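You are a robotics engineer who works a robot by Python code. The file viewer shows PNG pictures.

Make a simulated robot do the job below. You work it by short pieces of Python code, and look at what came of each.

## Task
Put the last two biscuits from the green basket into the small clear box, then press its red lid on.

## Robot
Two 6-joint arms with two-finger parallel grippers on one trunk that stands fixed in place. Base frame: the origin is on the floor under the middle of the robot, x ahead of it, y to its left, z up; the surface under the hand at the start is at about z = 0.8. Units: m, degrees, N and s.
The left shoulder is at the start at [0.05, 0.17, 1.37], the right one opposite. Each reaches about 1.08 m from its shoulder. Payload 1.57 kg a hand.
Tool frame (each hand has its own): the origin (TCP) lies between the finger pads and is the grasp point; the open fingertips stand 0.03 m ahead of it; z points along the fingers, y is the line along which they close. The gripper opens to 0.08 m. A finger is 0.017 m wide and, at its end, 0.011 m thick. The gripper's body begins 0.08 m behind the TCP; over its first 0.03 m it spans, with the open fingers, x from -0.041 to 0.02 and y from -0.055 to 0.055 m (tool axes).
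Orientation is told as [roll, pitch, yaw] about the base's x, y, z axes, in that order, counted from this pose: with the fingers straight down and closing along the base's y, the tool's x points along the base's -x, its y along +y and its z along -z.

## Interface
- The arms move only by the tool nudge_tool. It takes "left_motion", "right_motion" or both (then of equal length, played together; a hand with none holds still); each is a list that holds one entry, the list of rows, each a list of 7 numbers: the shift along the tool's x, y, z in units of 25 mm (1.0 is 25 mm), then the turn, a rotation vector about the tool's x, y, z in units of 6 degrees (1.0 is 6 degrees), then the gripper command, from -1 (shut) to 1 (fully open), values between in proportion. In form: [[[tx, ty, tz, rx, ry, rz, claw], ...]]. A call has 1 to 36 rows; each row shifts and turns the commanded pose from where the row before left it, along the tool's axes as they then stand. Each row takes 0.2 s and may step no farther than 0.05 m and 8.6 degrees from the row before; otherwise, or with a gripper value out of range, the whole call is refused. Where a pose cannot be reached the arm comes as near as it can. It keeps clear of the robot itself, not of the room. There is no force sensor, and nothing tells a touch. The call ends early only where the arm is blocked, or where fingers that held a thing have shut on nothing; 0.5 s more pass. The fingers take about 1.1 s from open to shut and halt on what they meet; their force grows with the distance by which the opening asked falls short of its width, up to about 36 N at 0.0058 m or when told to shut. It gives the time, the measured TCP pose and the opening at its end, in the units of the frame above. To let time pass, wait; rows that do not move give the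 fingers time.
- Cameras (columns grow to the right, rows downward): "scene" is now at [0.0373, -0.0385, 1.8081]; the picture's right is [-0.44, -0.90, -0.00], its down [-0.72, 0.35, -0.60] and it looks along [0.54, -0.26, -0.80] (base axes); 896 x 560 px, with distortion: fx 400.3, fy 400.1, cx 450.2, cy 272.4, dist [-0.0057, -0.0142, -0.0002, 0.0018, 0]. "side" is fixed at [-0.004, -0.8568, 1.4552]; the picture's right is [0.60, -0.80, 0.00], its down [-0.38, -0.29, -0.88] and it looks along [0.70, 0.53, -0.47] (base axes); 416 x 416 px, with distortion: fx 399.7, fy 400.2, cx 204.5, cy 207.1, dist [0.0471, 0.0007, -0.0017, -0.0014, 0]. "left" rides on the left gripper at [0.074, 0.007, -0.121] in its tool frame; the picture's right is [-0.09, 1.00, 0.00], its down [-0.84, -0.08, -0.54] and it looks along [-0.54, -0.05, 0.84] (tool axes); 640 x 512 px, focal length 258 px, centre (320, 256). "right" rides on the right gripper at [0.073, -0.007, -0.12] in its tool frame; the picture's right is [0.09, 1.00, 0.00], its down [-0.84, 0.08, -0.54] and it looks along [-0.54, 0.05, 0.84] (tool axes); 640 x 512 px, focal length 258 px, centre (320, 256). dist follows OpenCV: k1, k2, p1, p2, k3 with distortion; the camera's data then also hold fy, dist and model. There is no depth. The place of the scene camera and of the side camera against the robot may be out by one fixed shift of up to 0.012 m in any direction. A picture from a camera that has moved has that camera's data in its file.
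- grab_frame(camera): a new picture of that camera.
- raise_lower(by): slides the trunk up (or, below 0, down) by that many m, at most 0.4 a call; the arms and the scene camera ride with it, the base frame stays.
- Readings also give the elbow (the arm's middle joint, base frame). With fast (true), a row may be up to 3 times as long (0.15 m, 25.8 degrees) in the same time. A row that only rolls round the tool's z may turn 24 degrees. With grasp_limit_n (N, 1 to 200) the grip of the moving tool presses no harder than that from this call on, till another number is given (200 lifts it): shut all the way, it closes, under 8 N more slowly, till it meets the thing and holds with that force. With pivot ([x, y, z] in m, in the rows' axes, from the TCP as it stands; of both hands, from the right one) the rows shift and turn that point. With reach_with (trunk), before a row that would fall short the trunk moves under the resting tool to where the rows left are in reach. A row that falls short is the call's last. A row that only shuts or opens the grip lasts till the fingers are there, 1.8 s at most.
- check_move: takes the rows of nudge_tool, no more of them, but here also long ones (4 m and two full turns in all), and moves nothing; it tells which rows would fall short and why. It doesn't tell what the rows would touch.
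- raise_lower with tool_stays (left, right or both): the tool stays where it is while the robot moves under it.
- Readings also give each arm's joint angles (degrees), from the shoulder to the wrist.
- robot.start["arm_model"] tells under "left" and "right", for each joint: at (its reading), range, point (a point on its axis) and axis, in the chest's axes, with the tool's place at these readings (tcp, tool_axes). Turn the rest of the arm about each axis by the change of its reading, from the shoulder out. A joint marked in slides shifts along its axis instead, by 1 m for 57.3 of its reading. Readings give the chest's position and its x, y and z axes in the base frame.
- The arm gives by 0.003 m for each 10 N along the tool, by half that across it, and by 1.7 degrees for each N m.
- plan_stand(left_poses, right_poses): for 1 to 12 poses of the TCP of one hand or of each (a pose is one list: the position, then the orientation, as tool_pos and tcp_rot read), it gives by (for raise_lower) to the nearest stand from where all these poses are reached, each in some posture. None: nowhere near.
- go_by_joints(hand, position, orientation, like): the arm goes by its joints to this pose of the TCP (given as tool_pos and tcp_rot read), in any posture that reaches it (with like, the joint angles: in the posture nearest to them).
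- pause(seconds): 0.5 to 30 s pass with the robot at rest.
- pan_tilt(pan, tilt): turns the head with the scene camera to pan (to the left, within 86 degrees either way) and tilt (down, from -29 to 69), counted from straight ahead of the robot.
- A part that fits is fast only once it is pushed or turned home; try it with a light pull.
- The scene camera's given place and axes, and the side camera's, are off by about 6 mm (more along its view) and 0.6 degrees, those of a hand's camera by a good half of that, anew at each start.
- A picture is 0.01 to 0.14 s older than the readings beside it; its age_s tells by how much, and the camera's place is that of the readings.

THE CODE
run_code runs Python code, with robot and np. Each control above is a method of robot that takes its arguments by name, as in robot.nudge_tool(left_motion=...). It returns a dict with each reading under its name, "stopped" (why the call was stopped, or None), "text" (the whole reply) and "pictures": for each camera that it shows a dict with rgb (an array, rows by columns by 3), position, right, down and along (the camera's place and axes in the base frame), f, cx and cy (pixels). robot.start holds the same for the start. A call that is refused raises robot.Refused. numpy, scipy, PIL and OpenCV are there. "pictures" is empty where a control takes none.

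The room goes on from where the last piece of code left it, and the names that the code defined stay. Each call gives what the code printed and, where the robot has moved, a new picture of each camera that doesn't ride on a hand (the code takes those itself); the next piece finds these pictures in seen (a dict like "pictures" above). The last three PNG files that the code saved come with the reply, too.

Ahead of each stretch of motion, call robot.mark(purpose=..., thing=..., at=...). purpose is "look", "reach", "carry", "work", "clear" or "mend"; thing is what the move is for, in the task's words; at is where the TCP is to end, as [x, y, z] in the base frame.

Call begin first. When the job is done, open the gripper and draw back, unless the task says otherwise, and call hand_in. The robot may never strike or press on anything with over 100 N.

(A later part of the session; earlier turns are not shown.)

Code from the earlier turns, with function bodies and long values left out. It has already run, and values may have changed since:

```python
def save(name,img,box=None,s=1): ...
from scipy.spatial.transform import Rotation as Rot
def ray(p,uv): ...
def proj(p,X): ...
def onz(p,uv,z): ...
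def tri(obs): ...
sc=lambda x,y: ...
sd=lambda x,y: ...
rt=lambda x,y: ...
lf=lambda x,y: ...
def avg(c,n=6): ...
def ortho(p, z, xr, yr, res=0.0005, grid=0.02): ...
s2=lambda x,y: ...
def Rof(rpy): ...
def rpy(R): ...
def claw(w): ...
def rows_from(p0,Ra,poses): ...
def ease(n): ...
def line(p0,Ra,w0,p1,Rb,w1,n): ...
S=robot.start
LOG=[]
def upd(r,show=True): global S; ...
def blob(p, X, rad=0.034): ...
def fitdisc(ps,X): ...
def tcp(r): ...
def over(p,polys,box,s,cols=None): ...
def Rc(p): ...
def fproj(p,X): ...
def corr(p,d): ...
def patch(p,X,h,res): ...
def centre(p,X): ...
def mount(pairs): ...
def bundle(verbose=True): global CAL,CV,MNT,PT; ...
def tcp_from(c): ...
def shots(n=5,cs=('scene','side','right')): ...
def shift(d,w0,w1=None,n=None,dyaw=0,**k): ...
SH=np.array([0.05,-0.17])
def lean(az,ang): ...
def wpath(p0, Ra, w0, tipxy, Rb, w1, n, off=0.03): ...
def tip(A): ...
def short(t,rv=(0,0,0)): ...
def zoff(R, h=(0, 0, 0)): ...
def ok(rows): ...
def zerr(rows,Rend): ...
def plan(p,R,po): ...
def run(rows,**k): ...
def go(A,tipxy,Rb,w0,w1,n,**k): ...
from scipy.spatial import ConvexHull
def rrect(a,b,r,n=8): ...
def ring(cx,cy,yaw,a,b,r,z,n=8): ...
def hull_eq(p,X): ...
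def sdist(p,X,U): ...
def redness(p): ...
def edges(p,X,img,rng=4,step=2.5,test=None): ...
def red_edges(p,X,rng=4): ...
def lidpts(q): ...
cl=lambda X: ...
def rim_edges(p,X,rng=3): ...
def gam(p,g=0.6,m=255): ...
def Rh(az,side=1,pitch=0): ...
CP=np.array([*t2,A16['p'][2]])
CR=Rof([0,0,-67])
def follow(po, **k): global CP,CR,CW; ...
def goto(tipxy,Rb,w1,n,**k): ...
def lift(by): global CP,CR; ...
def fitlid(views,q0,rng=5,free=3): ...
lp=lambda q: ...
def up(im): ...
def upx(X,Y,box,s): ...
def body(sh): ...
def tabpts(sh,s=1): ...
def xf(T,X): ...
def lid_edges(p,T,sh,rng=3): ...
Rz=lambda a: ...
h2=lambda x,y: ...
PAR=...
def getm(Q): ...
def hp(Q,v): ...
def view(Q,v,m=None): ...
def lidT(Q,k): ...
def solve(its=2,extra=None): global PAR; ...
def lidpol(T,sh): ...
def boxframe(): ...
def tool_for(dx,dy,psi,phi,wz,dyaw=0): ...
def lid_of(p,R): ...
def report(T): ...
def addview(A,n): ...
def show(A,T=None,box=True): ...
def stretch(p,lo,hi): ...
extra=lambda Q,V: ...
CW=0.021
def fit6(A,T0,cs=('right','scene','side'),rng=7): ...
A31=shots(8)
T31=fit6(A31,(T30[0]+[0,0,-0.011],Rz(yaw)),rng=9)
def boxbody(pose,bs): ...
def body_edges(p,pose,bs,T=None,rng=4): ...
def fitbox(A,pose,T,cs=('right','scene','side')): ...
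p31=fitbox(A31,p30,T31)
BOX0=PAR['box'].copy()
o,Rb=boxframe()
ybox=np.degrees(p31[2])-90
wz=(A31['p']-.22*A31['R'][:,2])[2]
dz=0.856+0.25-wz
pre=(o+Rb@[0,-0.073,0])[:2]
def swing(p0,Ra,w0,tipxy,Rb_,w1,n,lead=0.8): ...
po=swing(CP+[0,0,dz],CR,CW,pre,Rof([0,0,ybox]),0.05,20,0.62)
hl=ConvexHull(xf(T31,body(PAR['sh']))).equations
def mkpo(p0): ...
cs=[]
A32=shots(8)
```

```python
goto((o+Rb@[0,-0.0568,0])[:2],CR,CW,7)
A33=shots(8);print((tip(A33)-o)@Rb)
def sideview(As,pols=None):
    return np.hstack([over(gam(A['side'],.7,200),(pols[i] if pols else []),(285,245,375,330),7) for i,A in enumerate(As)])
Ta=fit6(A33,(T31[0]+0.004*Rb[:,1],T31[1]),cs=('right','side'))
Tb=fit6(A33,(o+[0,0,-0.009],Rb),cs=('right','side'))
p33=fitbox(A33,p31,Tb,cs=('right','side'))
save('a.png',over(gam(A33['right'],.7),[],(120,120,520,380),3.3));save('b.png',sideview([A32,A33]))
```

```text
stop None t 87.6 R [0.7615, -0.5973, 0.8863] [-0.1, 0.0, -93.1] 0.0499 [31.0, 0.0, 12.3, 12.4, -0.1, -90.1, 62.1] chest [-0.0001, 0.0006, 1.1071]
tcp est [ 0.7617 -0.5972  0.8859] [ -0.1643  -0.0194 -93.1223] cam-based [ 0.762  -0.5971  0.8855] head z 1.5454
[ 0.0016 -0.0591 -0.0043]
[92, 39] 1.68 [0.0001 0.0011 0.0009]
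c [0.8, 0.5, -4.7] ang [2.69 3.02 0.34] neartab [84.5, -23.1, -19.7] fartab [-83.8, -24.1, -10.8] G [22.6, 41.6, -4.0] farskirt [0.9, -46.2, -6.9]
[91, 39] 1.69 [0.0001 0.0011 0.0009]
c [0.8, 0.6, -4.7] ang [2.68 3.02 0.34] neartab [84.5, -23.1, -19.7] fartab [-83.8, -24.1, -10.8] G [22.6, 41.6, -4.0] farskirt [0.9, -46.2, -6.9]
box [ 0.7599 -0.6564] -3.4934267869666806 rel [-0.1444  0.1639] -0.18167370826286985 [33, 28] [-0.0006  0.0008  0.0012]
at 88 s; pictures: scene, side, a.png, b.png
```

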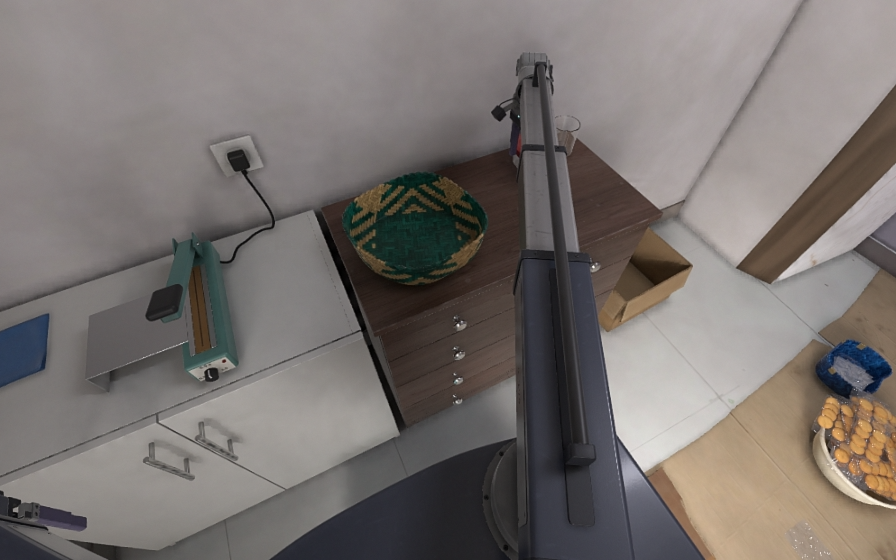

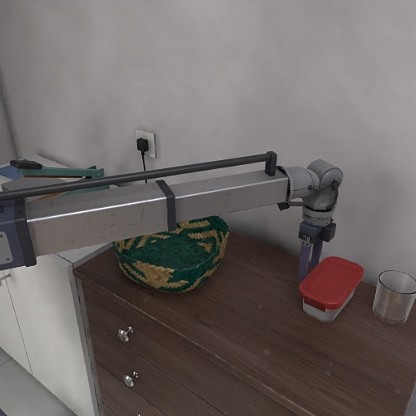

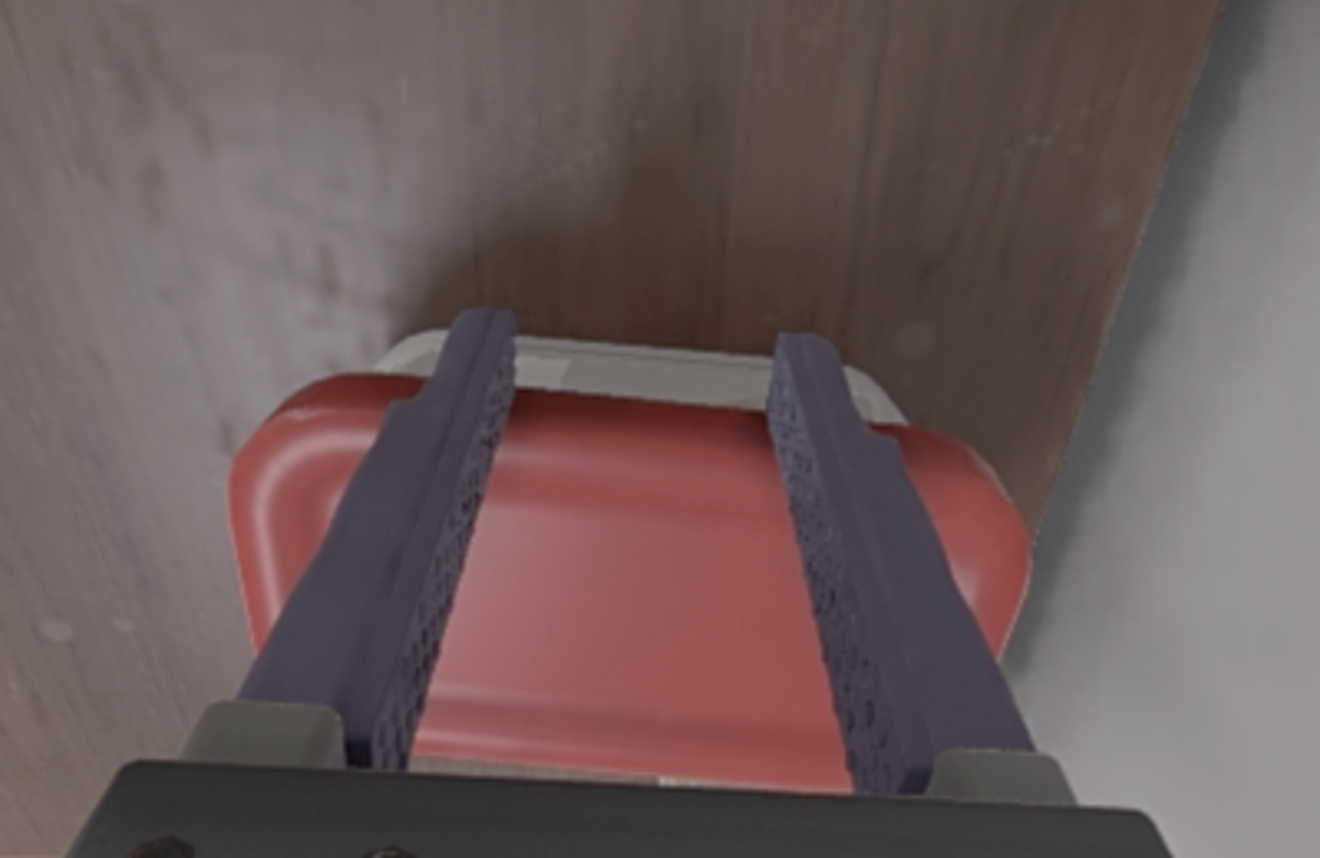

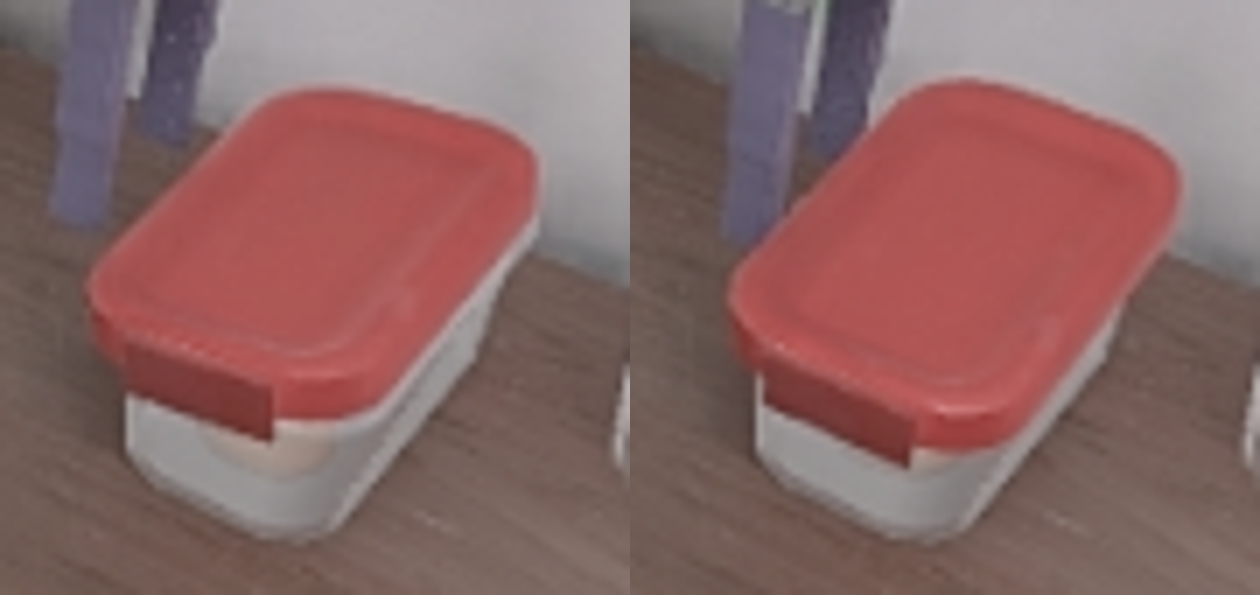

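```python
goto((o+Rb@[-0.004,-0.0540,0])[:2],CR,CW,3)
A34=shots(8);print((tip(A34)-o)@Rb)
T34=fit6(A34,Tb,cs=('right','side'))
p34=fitbox(A34,p31,T34,cs=('right','side'))
save('a.png',over(gam(A34['right'],.7),[],(120,120,520,380),3.3));save('b.png',sideview([A33,A34]))
```

```text
stop None t 88.5 R [0.7654, -0.6003, 0.8855] [-0.1, 0.0, -93.1] 0.0499 [31.0, 0.0, 12.4, 12.5, -0.1, -90.1, 62.0] chest [-0.0001, 0.0006, 1.1071]
tcp est [ 0.7653 -0.6006  0.8855] [ -0.1556  -0.0013 -93.1067] cam-based [ 0.7653 -0.6008  0.8855] head z 1.5454
[-0.0022 -0.0559 -0.0047]
[133, 31] 0.99 [0.0001 0.0005 0.0007]
c [-0.7, 1.2, -8.3] ang [-0.9  -0.64 -0.42] neartab [83.4, -24.2, -16.4] fartab [-85.0, -23.0, -18.3] G [21.6, 42.0, -8.7] farskirt [-1.1, -45.6, -7.6]
box [ 0.7601 -0.6569] -3.451975623395637 rel [-0.3802  0.6462] -0.1402225446918265 [37, 26] [-0.      0.0001  0.0003]
at 89 s; pictures: scene, side, a.png, b.png
```

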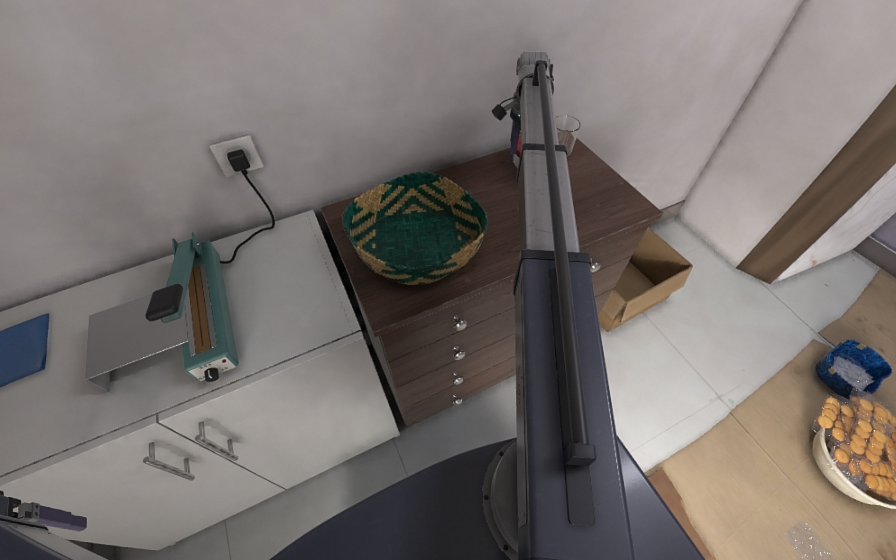

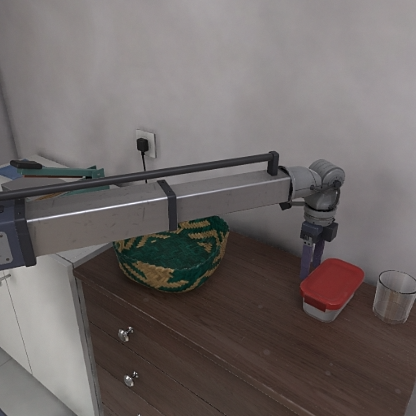

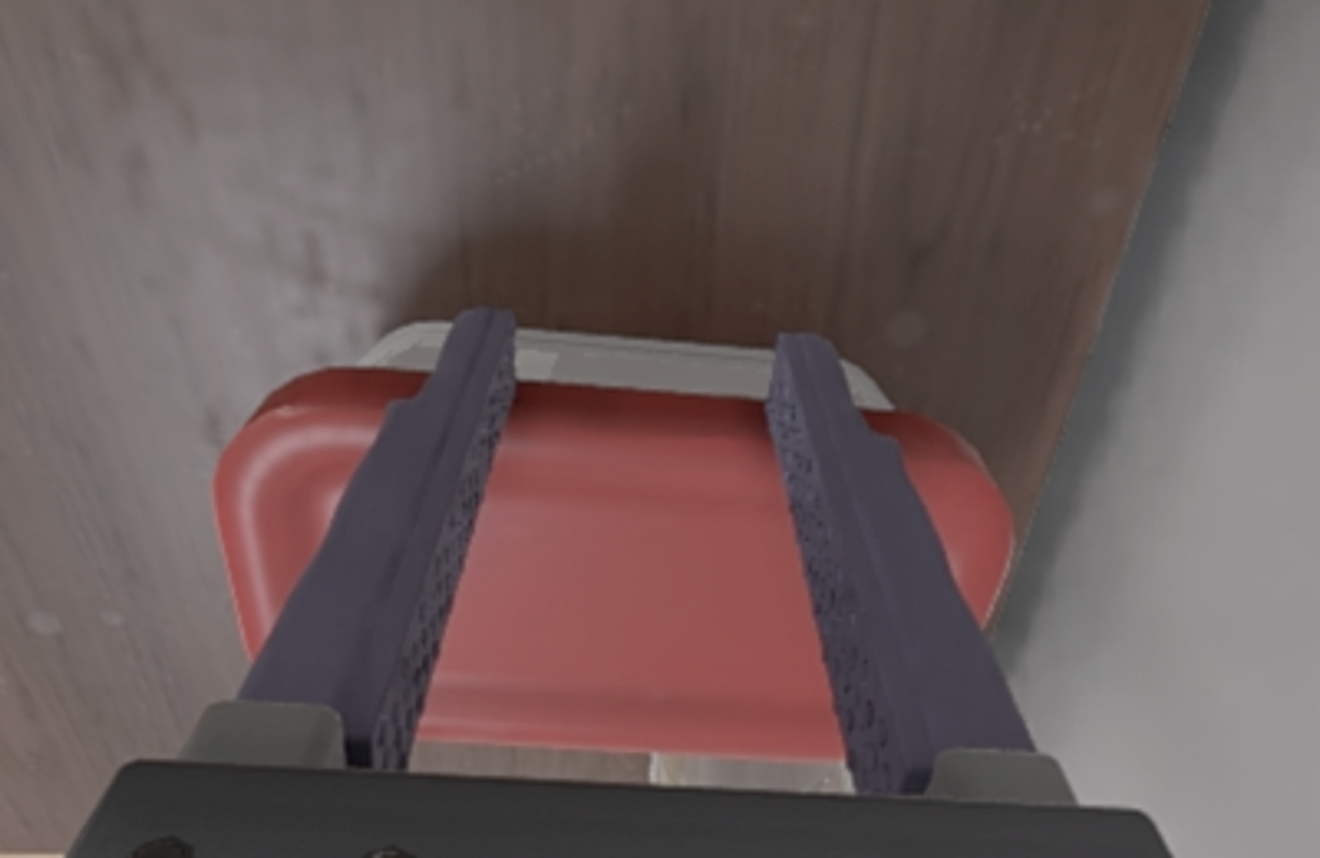

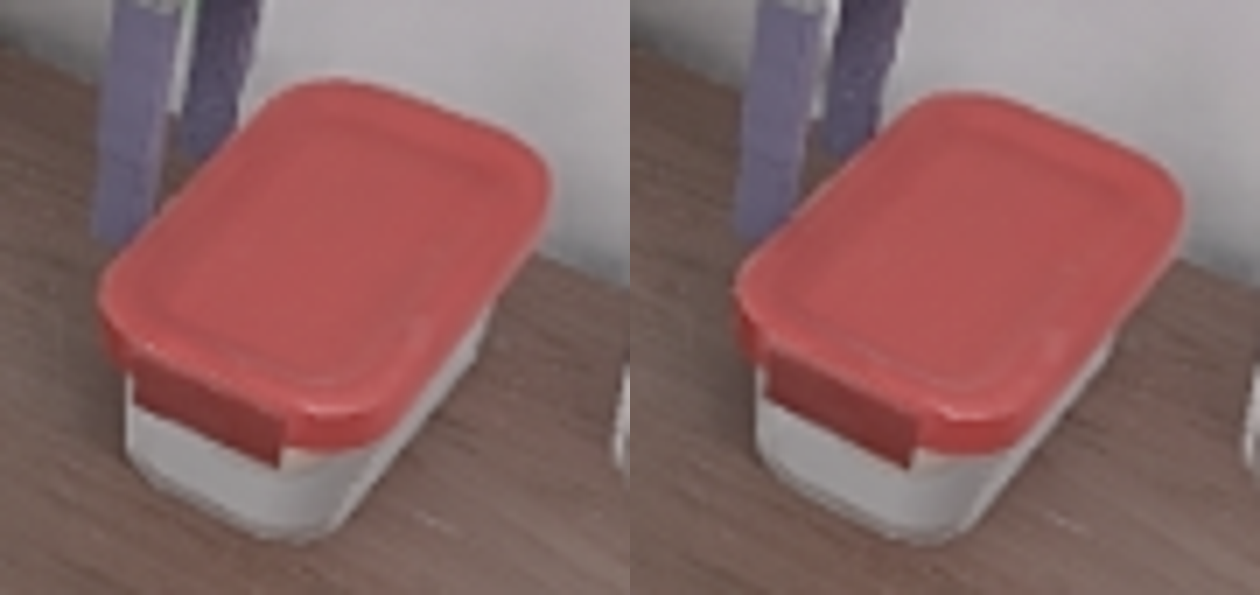

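```python
PAR['box']=np.r_[p34,BOX0[3:]];o,Rb=boxframe()
robot.mark(purpose='reach',thing='red lid',at=[*map(float,o[:2]),0.906])
goto((CP-0.004*Rb[:,1])[:2],CR,CW,1)
lift(0.021)
goto(o[:2]+[0,-0.001],Rof([0,0,np.degrees(p34[2])-90]),0.074,5)
A35=shots(8);print((tip(A35)-o)@Rb)
T35=fit6(A35,T34,cs=('right','side'))
save('a.png',over(gam(A35['right'],.7),[],(120,90,520,380),3.3));save('b.png',sideview([A34,A35]))
```

```text
stop None t 89.1 R [0.7661, -0.5976, 0.885] [-0.1, 0.0, -93.0] 0.0499 [30.8, 0.0, 12.4, 12.5, -0.1, -90.1, 62.2] chest [-0.0001, 0.0007, 1.1071]
stop None t 90.1 R [0.7659, -0.5975, 0.9069] [-0.1, 0.0, -93.0] 0.0499 [30.8, 0.0, 12.4, 12.5, -0.1, -90.1, 62.3] chest [0.0001, -0.0004, 1.1272]
stop None t 91.8 R [0.7585, -0.657, 0.9074] [-0.2, 0.0, -93.6] 0.0753 [34.5, 0.0, 13.1, 13.2, 0.0, -90.2, 59.1] chest [0.0, -0.0005, 1.1272]
tcp est [ 0.759  -0.6568  0.9065] [ -0.1875  -0.0095 -93.5818] cam-based [ 0.7595 -0.6565  0.9056] head z 1.5662
[ 0.0013 -0.0001  0.0163]
[126, 29] 1.25 [0.0001 0.0001 0.0005]
c [-0.3, 1.0, -7.9] ang [-0.68  0.14  0.12] neartab [84.0, -23.6, -17.2] fartab [-84.5, -23.9, -16.8] G [21.6, 42.0, -8.4] farskirt [-0.2, -45.8, -7.3]
at 92 s; pictures: scene, side, a.png, b.png
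```

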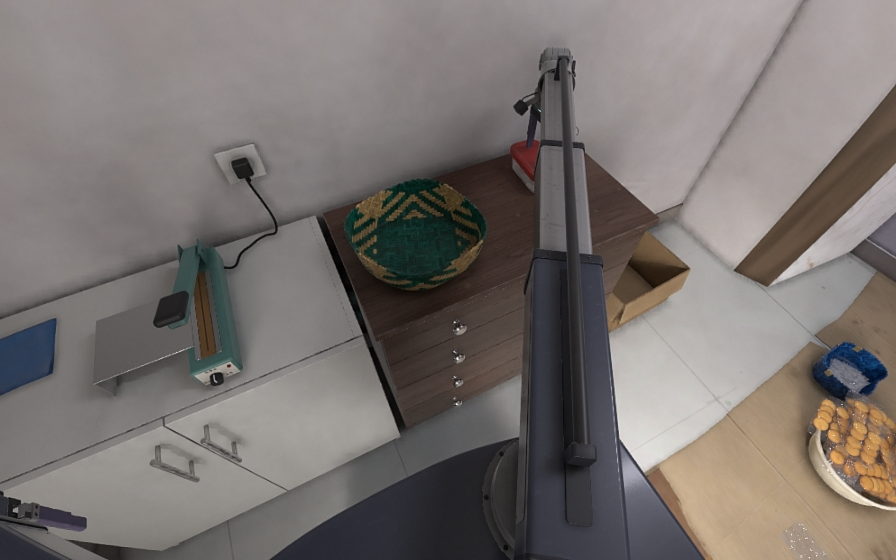

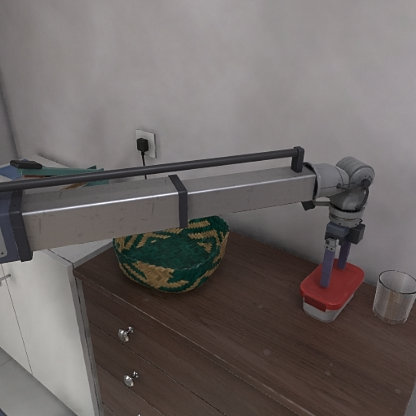

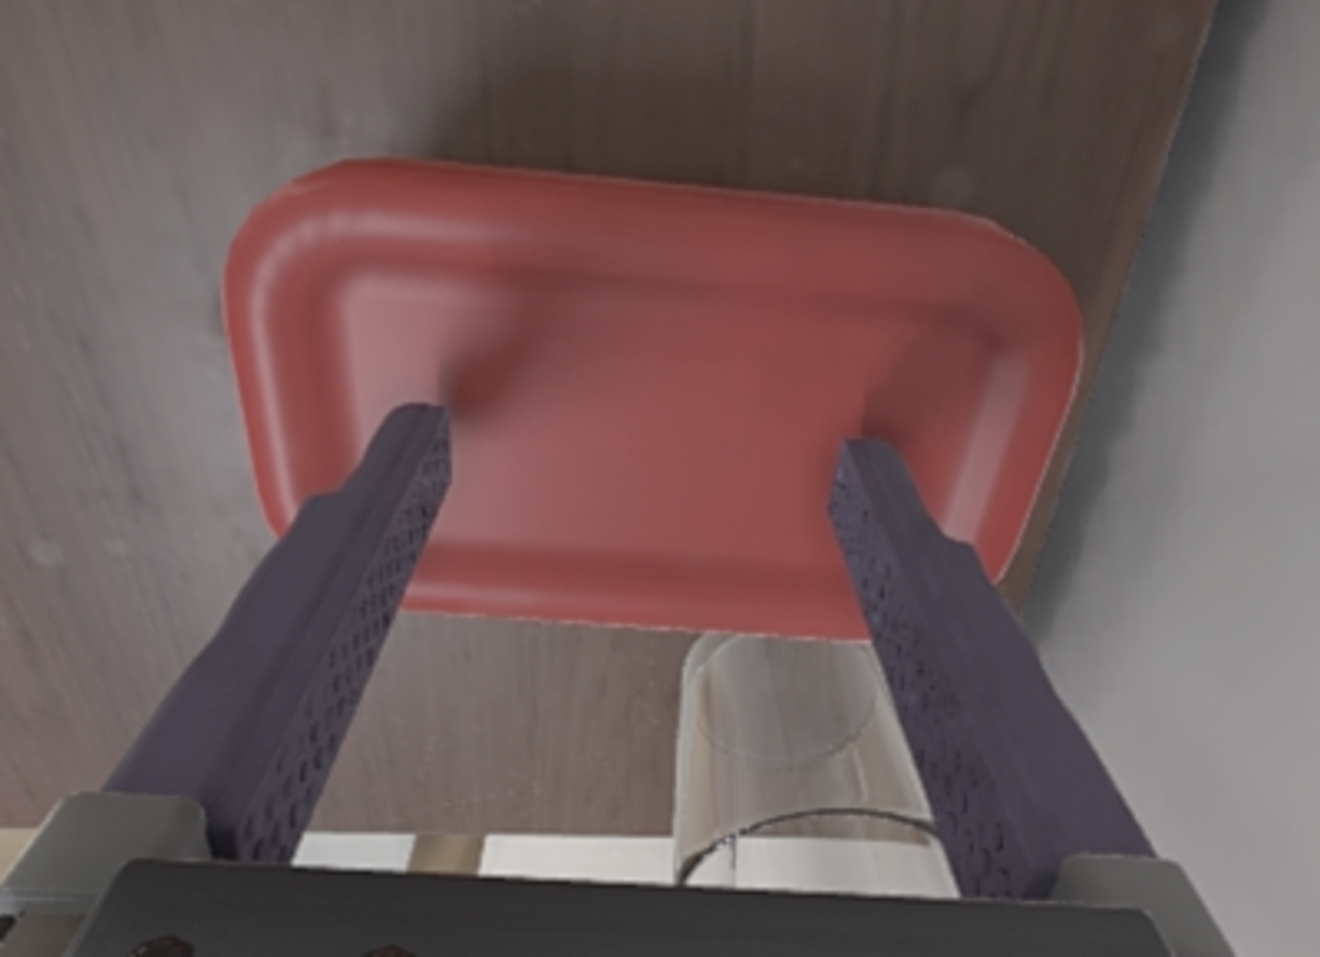

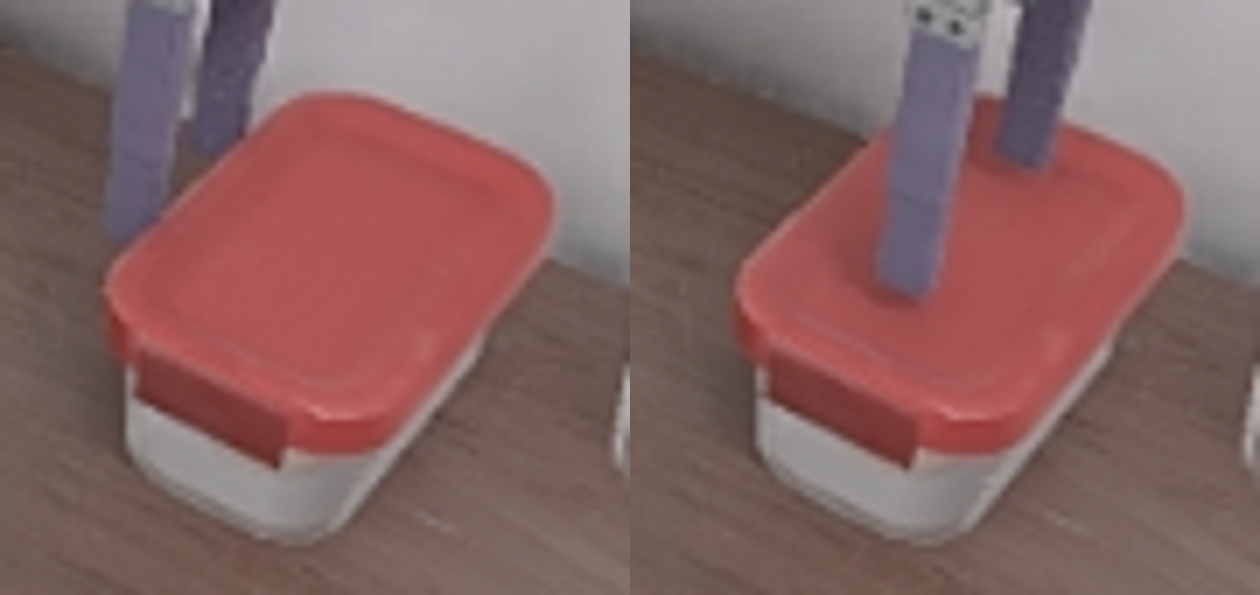

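```python
robot.mark(purpose='work',thing='red lid',at=[*map(float,o[:2]),0.892])
def sideshift(Aa,Ab):
    # downward shift (mm) of lid edges in the fixed side camera
    out=[]
    for x0,x1,y0,y1 in [(306,322,301,314),(327,335,305,316),(353,362,259,273),(302,307,275,286),(343,355,280,300)]:
        f=lambda A:(lambda im:np.clip((im[...,0]-im[...,1]-18)/25,0,1).sum(0).mean())(A['side']['rgb'][y0:y1,x0:x1].astype(float))
        out.append(round((f(Ab)-f(Aa))*(1 if y0>=280 else -1)*2.9,1))
    return out
r=lift(-0.011)
A36=shots(8);print((tip(A36)-o)@Rb,sideshift(A35,A36))
T36=fit6(A36,T35,cs=('right','side'))
save('a.png',over(gam(A36['right'],.7),[],(120,90,520,380),3.3));save('b.png',sideview([A35,A36]))
```

```text
stop None t 92.7 R [0.7579, -0.6566, 0.8959] [-0.2, 0.0, -93.6] 0.0753 [34.5, 0.0, 13.1, 13.2, 0.0, -90.2, 59.1] chest [0.0001, 0.0002, 1.1173]
tcp est [ 0.758  -0.6561  0.8953] [ -0.1941   0.0494 -93.5909] cam-based [ 0.758  -0.6557  0.8946] head z 1.5552
[ 0.0023 -0.0007  0.0051] [np.float64(0.1), np.float64(-0.1), np.float64(0.1), np.float64(0.3), np.float64(-0.0)]
[99, 28] 1.35 [-0.0002  0.0009  0.0001]
c [0.2, 1.1, -7.8] ang [-0.58  0.    0.07] neartab [84.5, -23.5, -16.9] fartab [-84.0, -23.7, -16.9] G [22.2, 42.1, -8.2] farskirt [0.3, -45.7, -7.3]
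at 93 s; pictures: scene, side, a.png, b.png
```

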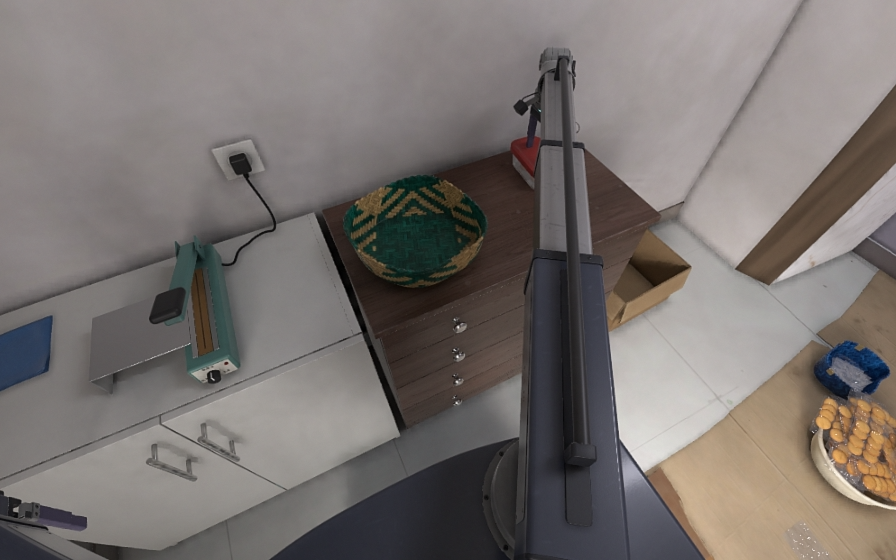

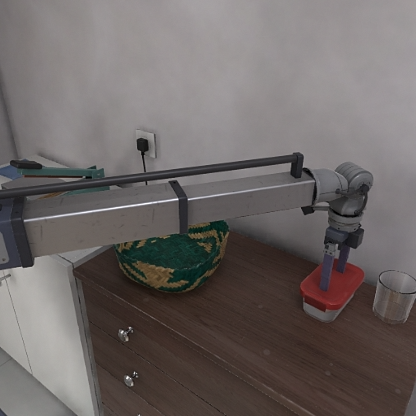

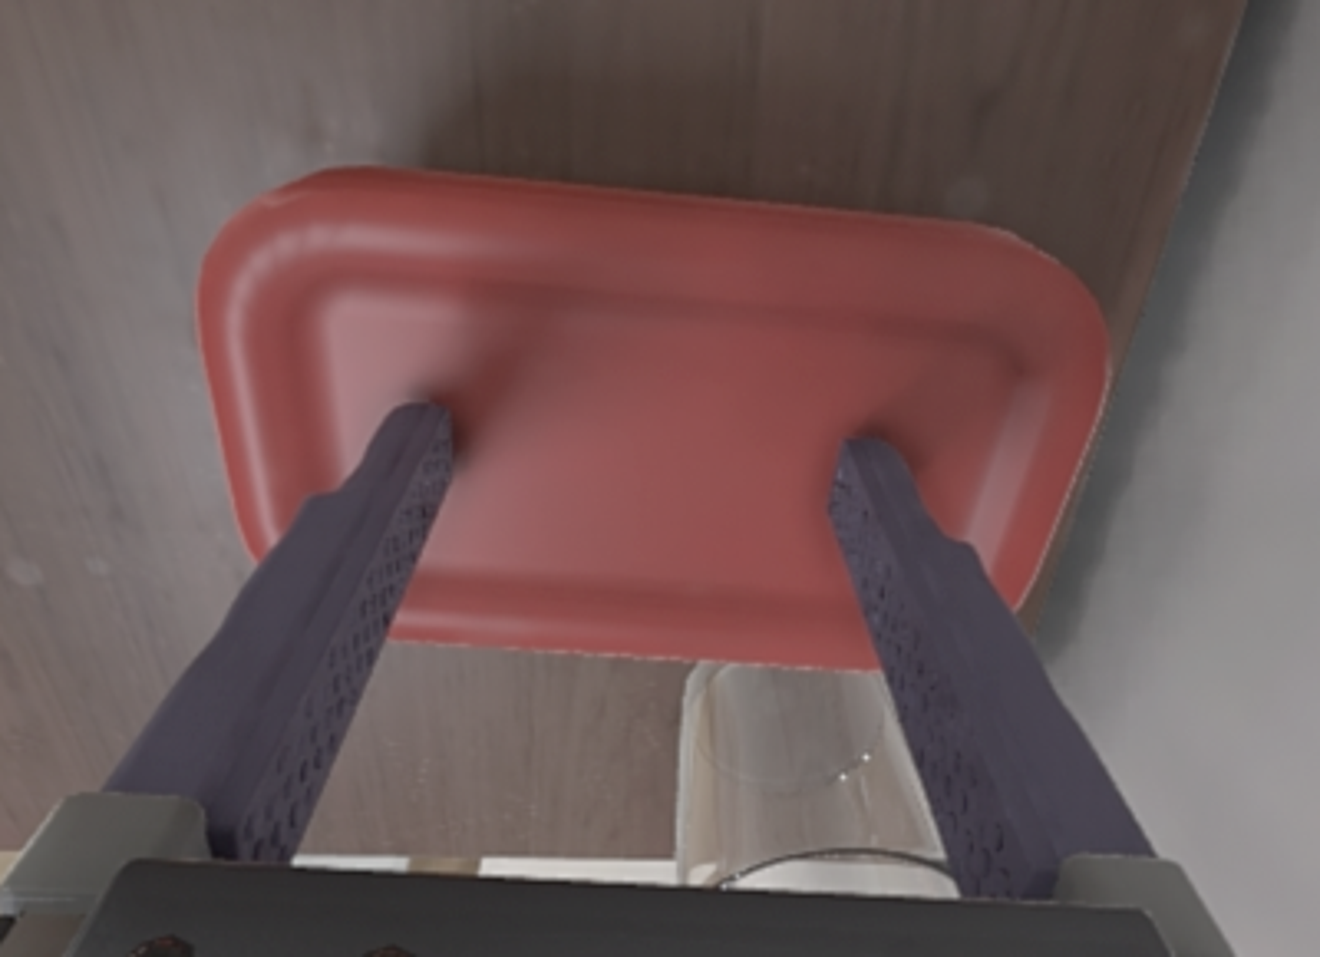

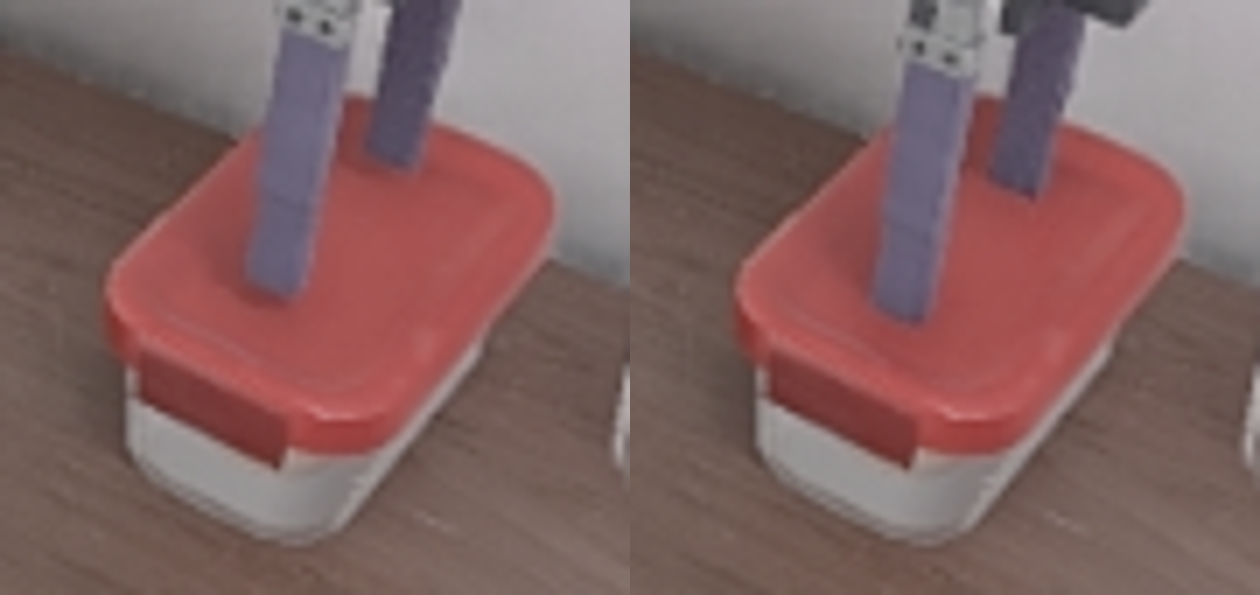

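```python
r=lift(-0.004)
A37=shots(8);print((tip(A37)-o)@Rb,sideshift(A35,A37))
T37=fit6(A37,T36,cs=('right','side'))
print(S['chest axes'],A36['S']['chest axes'],A36['raw']['scene']['position'],A37['raw']['scene']['position'])
save('a.png',over(gam(A37['right'],.7),[],(120,90,520,380),3.3));save('b.png',sideview([A35,A37]))
```

```text
stop None t 93.3 R [0.7581, -0.6575, 0.8935] [0.0, 0.0, -93.6] 0.0751 [34.4, 0.0, 13.1, 13.2, 0.0, -90.0, 59.1] chest [-0.0006, 0.0002, 1.1133]
tcp est [ 0.759  -0.6566  0.8931] [ -0.032   -0.0737 -93.551 ] cam-based [ 0.7599 -0.6558  0.8928] head z 1.5517
[ 0.0012 -0.0002  0.0029] [np.float64(1.7), np.float64(1.3), np.float64(1.5), np.float64(0.9), np.float64(0.0)]
[157, 27] 1.0 [ 0.0003 -0.0003  0.0003]
c [-0.1, 0.4, -9.4] ang [-0.5   0.11  0.12] neartab [84.1, -24.1, -18.7] fartab [-84.3, -24.4, -18.4] G [21.8, 41.5, -9.8] farskirt [-0.0, -46.4, -8.9]
[[1.0, -0.0001, 0.0008], [0.0001, 1.0, -0.0007], [-0.0008, 0.0007, 1.0]] [[1.0, 0.0, -0.0003], [0.0, 1.0, 0.0003], [0.0003, -0.0003, 1.0]] [ 0.0365 -0.0378  1.5552] [ 0.0349 -0.0365  1.5517]
at 93 s; pictures: scene, side, a.png, b.png
```

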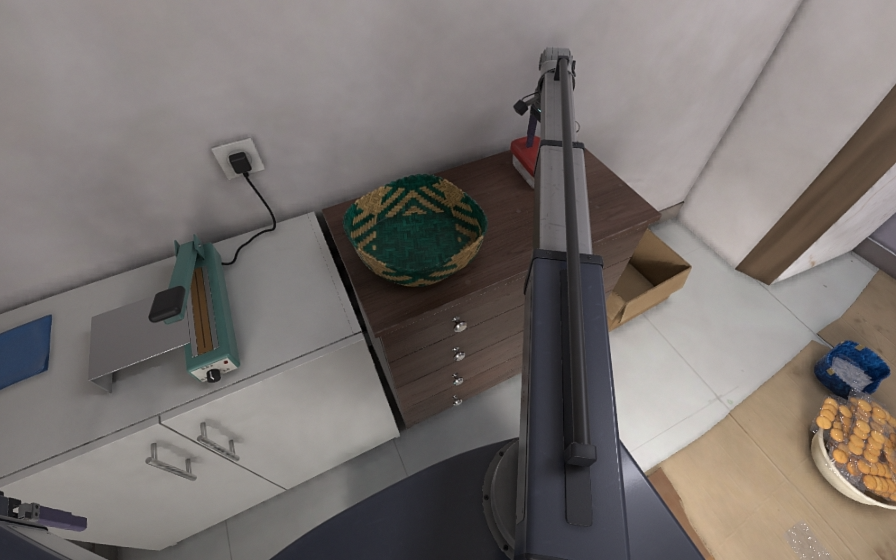

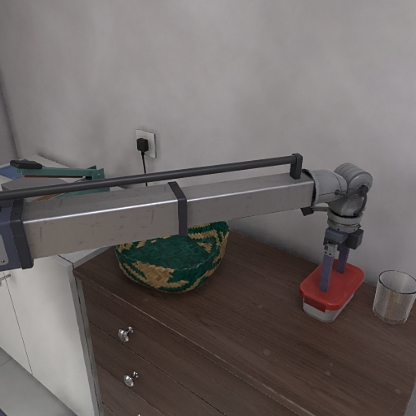

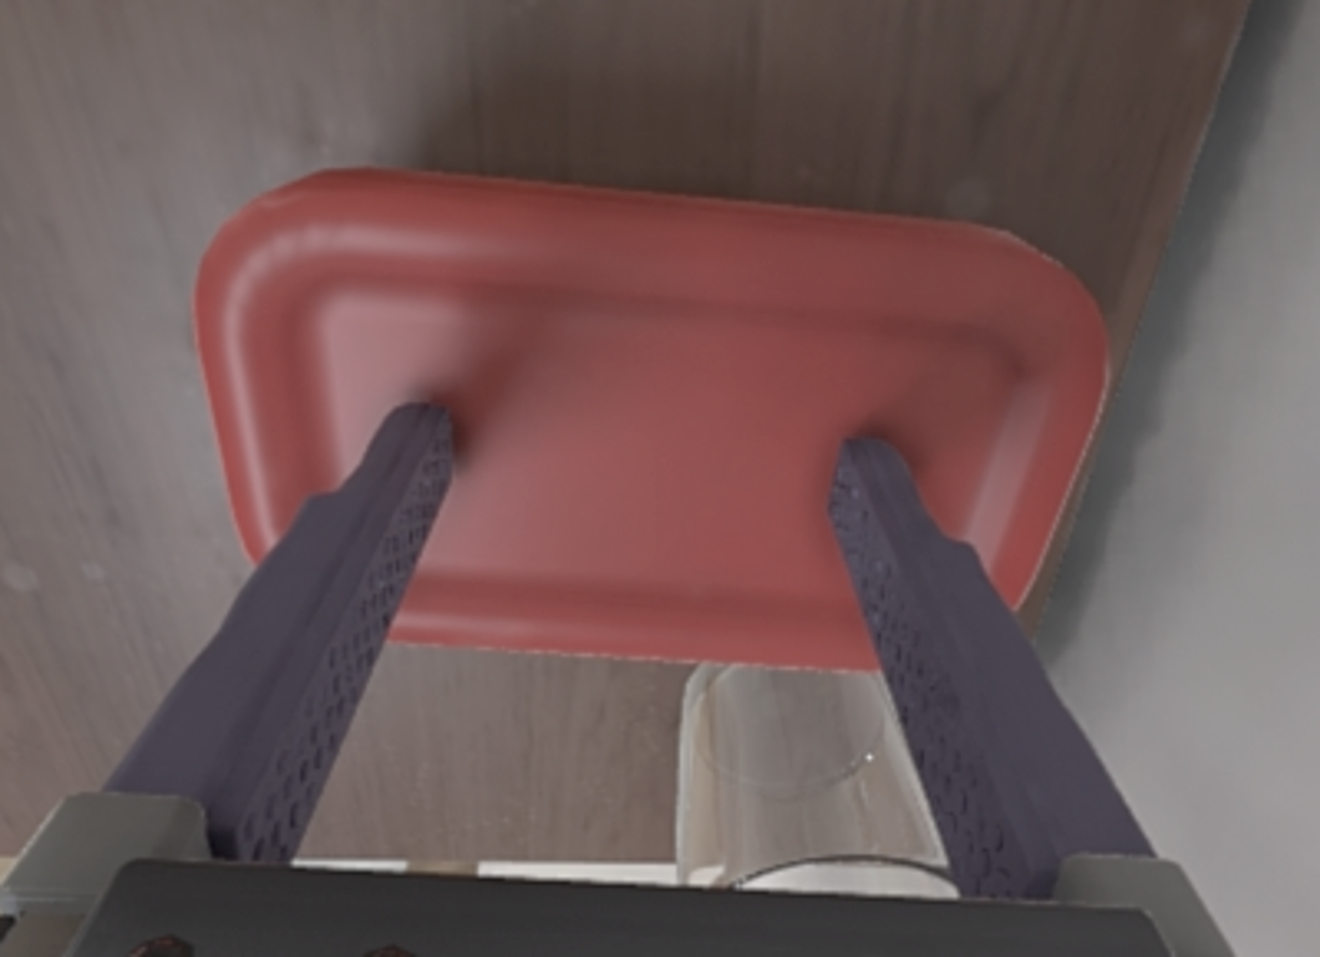

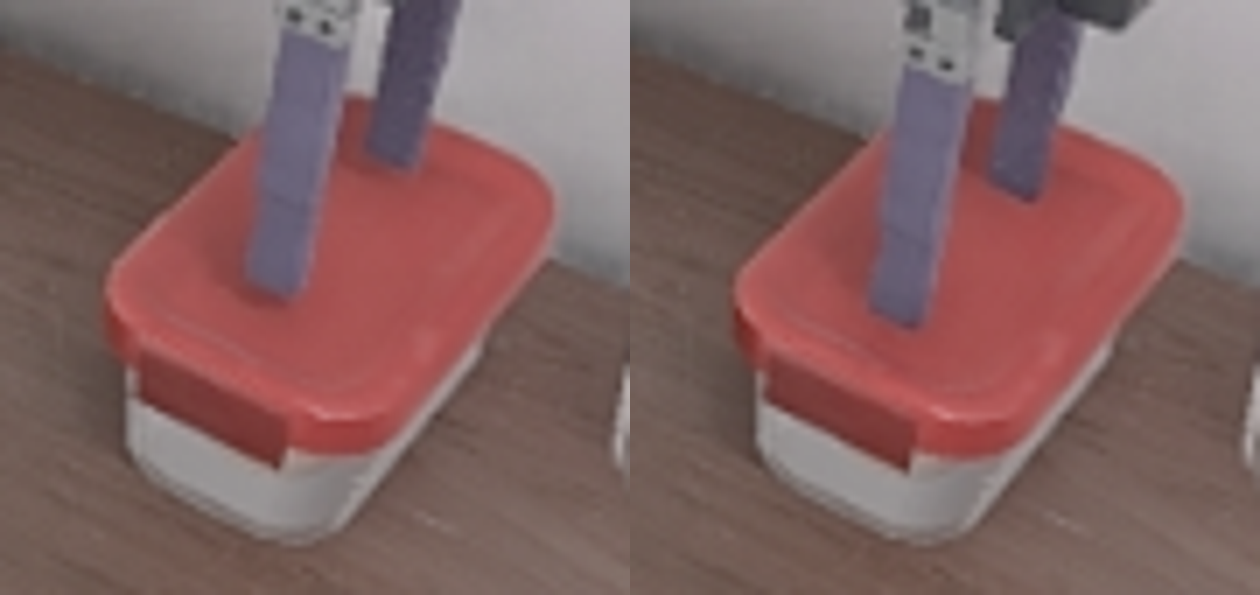

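```python
rows=[]
for i in range(0,38):
    A=globals().get(f'A{i}')
    if A is None: continue
    sc_=A['raw']['scene'] if 'raw' in A else A['scene'];St=A.get('S') or [robot.start,LOG[0],LOG[1]][i]
    p,R=tcp(St);W=p-.22*R[:,2]
    print(i,sc_['position'],np.array(St['chest axes'])[2,:2],'tcp',p[:2].round(2),'W',W[:2].round(2),'head-wrist',round(sc_['position'][2]-(A['p']-.22*A['R'][:,2])[2],4) if 'p' in A else '')
```

```text
0 [ 0.0373 -0.0385  1.8081] [ 0.0006 -0.0006] tcp [ 0.55 -0.58] W [ 0.55 -0.58] head-wrist 
1 [ 0.0365 -0.037   1.8081] [0.0002 0.0002] tcp [ 0.68 -0.29] W [ 0.68 -0.29] head-wrist 
2 [ 0.0364 -0.0371  1.533 ] [0.0002 0.0002] tcp [ 0.68 -0.29] W [ 0.68 -0.29] head-wrist 
3 [ 0.0361 -0.0369  1.4927] [-0.0001  0.0003] tcp [ 0.68 -0.29] W [ 0.68 -0.28] head-wrist 0.4391
4 [ 0.0362 -0.0368  1.4927] [0.     0.0004] tcp [ 0.68 -0.29] W [ 0.68 -0.29] head-wrist 0.4385
5 [ 0.0367 -0.0378  1.603 ] [ 0.0003 -0.0002] tcp [ 0.79 -0.64] W [ 0.79 -0.63] head-wrist 0.4386
6 [ 0.0367 -0.0378  1.603 ] [ 0.0003 -0.0003] tcp [ 0.79 -0.65] W [ 0.78 -0.64] head-wrist 0.4399
7 [ 0.0365 -0.0377  1.494 ] [ 0.0002 -0.0002] tcp [ 0.79 -0.65] W [ 0.78 -0.64] head-wrist 0.4399
8 [ 0.0362 -0.0377  1.494 ] [ 0.     -0.0002] tcp [ 0.79 -0.65] W [ 0.78 -0.64] head-wrist 0.4391
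9 [ 0.0367 -0.0379  1.6025] [ 0.0004 -0.0003] tcp [ 0.79 -0.65] W [ 0.78 -0.64] head-wrist 0.4392
10 [ 0.0363 -0.0369  1.6026] [0.0001 0.0003] tcp [ 0.64 -0.22] W [ 0.64 -0.21] head-wrist 0.4388
11 [ 0.0363 -0.0369  1.4935] [0.0001 0.0004] tcp [ 0.64 -0.21] W [ 0.64 -0.21] head-wrist 0.4395
12 [ 0.0364 -0.0368  1.6025] [0.0002 0.0004] tcp [ 0.64 -0.22] W [ 0.64 -0.21] head-wrist 0.4393
13 [ 0.0366 -0.0378  1.602 ] [ 0.0003 -0.0002] tcp [ 0.72 -0.56] W [ 0.72 -0.56] head-wrist 0.4394
14 [ 0.0366 -0.038   1.602 ] [ 0.0003 -0.0004] tcp [ 0.74 -0.64] W [ 0.74 -0.64] head-wrist 0.4401
15 [ 0.0365 -0.0378  1.4949] [ 0.0003 -0.0003] tcp [ 0.74 -0.64] W [ 0.74 -0.64] head-wrist 0.4395
16 [ 0.0367 -0.0378  1.5667] [ 0.0003 -0.0003] tcp [ 0.74 -0.64] W [ 0.74 -0.64] head-wrist 0.4391
17 [ 0.0362 -0.0375  1.5668] [0. 0.] tcp [ 0.59 -0.51] W [ 0.59 -0.51] head-wrist 0.439
18 [ 0.0362 -0.0375  1.4957] [ 0.     -0.0001] tcp [ 0.59 -0.51] W [ 0.59 -0.51] head-wrist 0.4394
19 [ 0.0362 -0.0377  1.4956] [ 0.     -0.0002] tcp [ 0.55 -0.58] W [ 0.55 -0.58] head-wrist 0.4394
20 [ 0.0361 -0.0378  1.4956] [ 0.     -0.0002] tcp [ 0.52 -0.64] W [ 0.53 -0.64] head-wrist 0.439
21 [ 0.0362 -0.0378  1.5306] [ 0.     -0.0003] tcp [ 0.53 -0.64] W [ 0.53 -0.64] head-wrist 0.4395
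22 [ 0.0356 -0.0376  1.5307] [-0.0004 -0.0001] tcp [ 0.4  -0.67] W [ 0.21 -0.56] head-wrist 0.4387
23 [ 0.0357 -0.0376  1.2549] [-0.0004 -0.0001] tcp [ 0.4  -0.67] W [ 0.21 -0.56] head-wrist 0.4391
24 [ 0.0357 -0.0376  1.2564] [-0.0003 -0.0001] tcp [ 0.43 -0.67] W [ 0.24 -0.56] head-wrist 0.4381
25 [ 0.0357 -0.0375  1.2564] [-0.0004 -0.0001] tcp [ 0.43 -0.67] W [ 0.24 -0.56] head-wrist 0.438
26 [ 0.0357 -0.0376  1.3321] [-0.0003 -0.0002] tcp [ 0.43 -0.67] W [ 0.24 -0.56] head-wrist 0.4377
27 [ 0.0363 -0.0382  1.3516] [ 0.0001 -0.0006] tcp [ 0.71 -0.7 ] W [ 0.55 -0.85] head-wrist 0.4396
28 [ 0.0362 -0.0381  1.3516] [ 0.0001 -0.0005] tcp [ 0.72 -0.7 ] W [ 0.56 -0.85] head-wrist 0.439
29 [ 0.0363 -0.0381  1.3516] [ 0.0001 -0.0005] tcp [ 0.72 -0.7 ] W [ 0.56 -0.85] head-wrist 0.439
30 [ 0.0362 -0.0382  1.3516] [ 0.0001 -0.0006] tcp [ 0.71 -0.72] W [ 0.55 -0.87] head-wrist 0.4387
31 [ 0.0361 -0.0382  1.3516] [ 0.     -0.0006] tcp [ 0.7  -0.73] W [ 0.54 -0.88] head-wrist 0.439
32 [ 0.0366 -0.0377  1.5454] [ 0.0003 -0.0002] tcp [ 0.76 -0.58] W [ 0.76 -0.58] head-wrist 0.4402
33 [ 0.0366 -0.0377  1.5454] [ 0.0003 -0.0002] tcp [ 0.76 -0.6 ] W [ 0.76 -0.6 ] head-wrist 0.4395
34 [ 0.0366 -0.0377  1.5454] [ 0.0003 -0.0002] tcp [ 0.77 -0.6 ] W [ 0.77 -0.6 ] head-wrist 0.4399
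35 [ 0.0366 -0.0378  1.5662] [ 0.0003 -0.0003] tcp [ 0.76 -0.66] W [ 0.76 -0.66] head-wrist 0.4397
36 [ 0.0365 -0.0378  1.5552] [ 0.0003 -0.0003] tcp [ 0.76 -0.66] W [ 0.76 -0.66] head-wrist 0.4399
37 [ 0.0349 -0.0365  1.5517] [-0.0008  0.0007] tcp [ 0.76 -0.66] W [ 0.76 -0.66] head-wrist 0.4386
at 93 s; pictures: none, as the robot has not moved
```

```python
robot.mark(purpose='clear',thing='red lid',at=[*map(float,o[:2]),0.906])
r=lift(0.015)
A38=shots(8);print((tip(A38)-o)@Rb,sideshift(A35,A38))
T38=fit6(A38,T37,cs=('right','side'))
save('a.png',np.hstack([over(gam(A['right'],.7),[],(170,120,470,310),2.3) for A in (A35,A38)]));save('b.png',sideview([A35,A38]))
```

```text
stop None t 94.0 R [0.7591, -0.6558, 0.9078] [-0.1, 0.1, -93.6] 0.0752 [34.5, 0.0, 13.1, 13.2, 0.0, -90.2, 59.1] chest [-0.0004, -0.0002, 1.128]
tcp est [ 0.7589 -0.6561  0.9067] [ -0.1661   0.0575 -93.5421] cam-based [ 0.7586 -0.6563  0.9056] head z 1.5664
[ 0.0014 -0.0008  0.0165] [np.float64(1.4), np.float64(1.2), np.float64(1.5), np.float64(1.0), np.float64(0.1)]
[106, 25] 1.22 [0.0002 0.0005 0.0017]
c [0.2, 0.4, -8.6] ang [-0.94  0.04  0.11] neartab [84.5, -24.2, -17.7] fartab [-84.0, -24.6, -17.6] G [22.1, 41.4, -9.3] farskirt [0.3, -46.4, -7.9]
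at 94 s; pictures: scene, side, a.png, b.png
```

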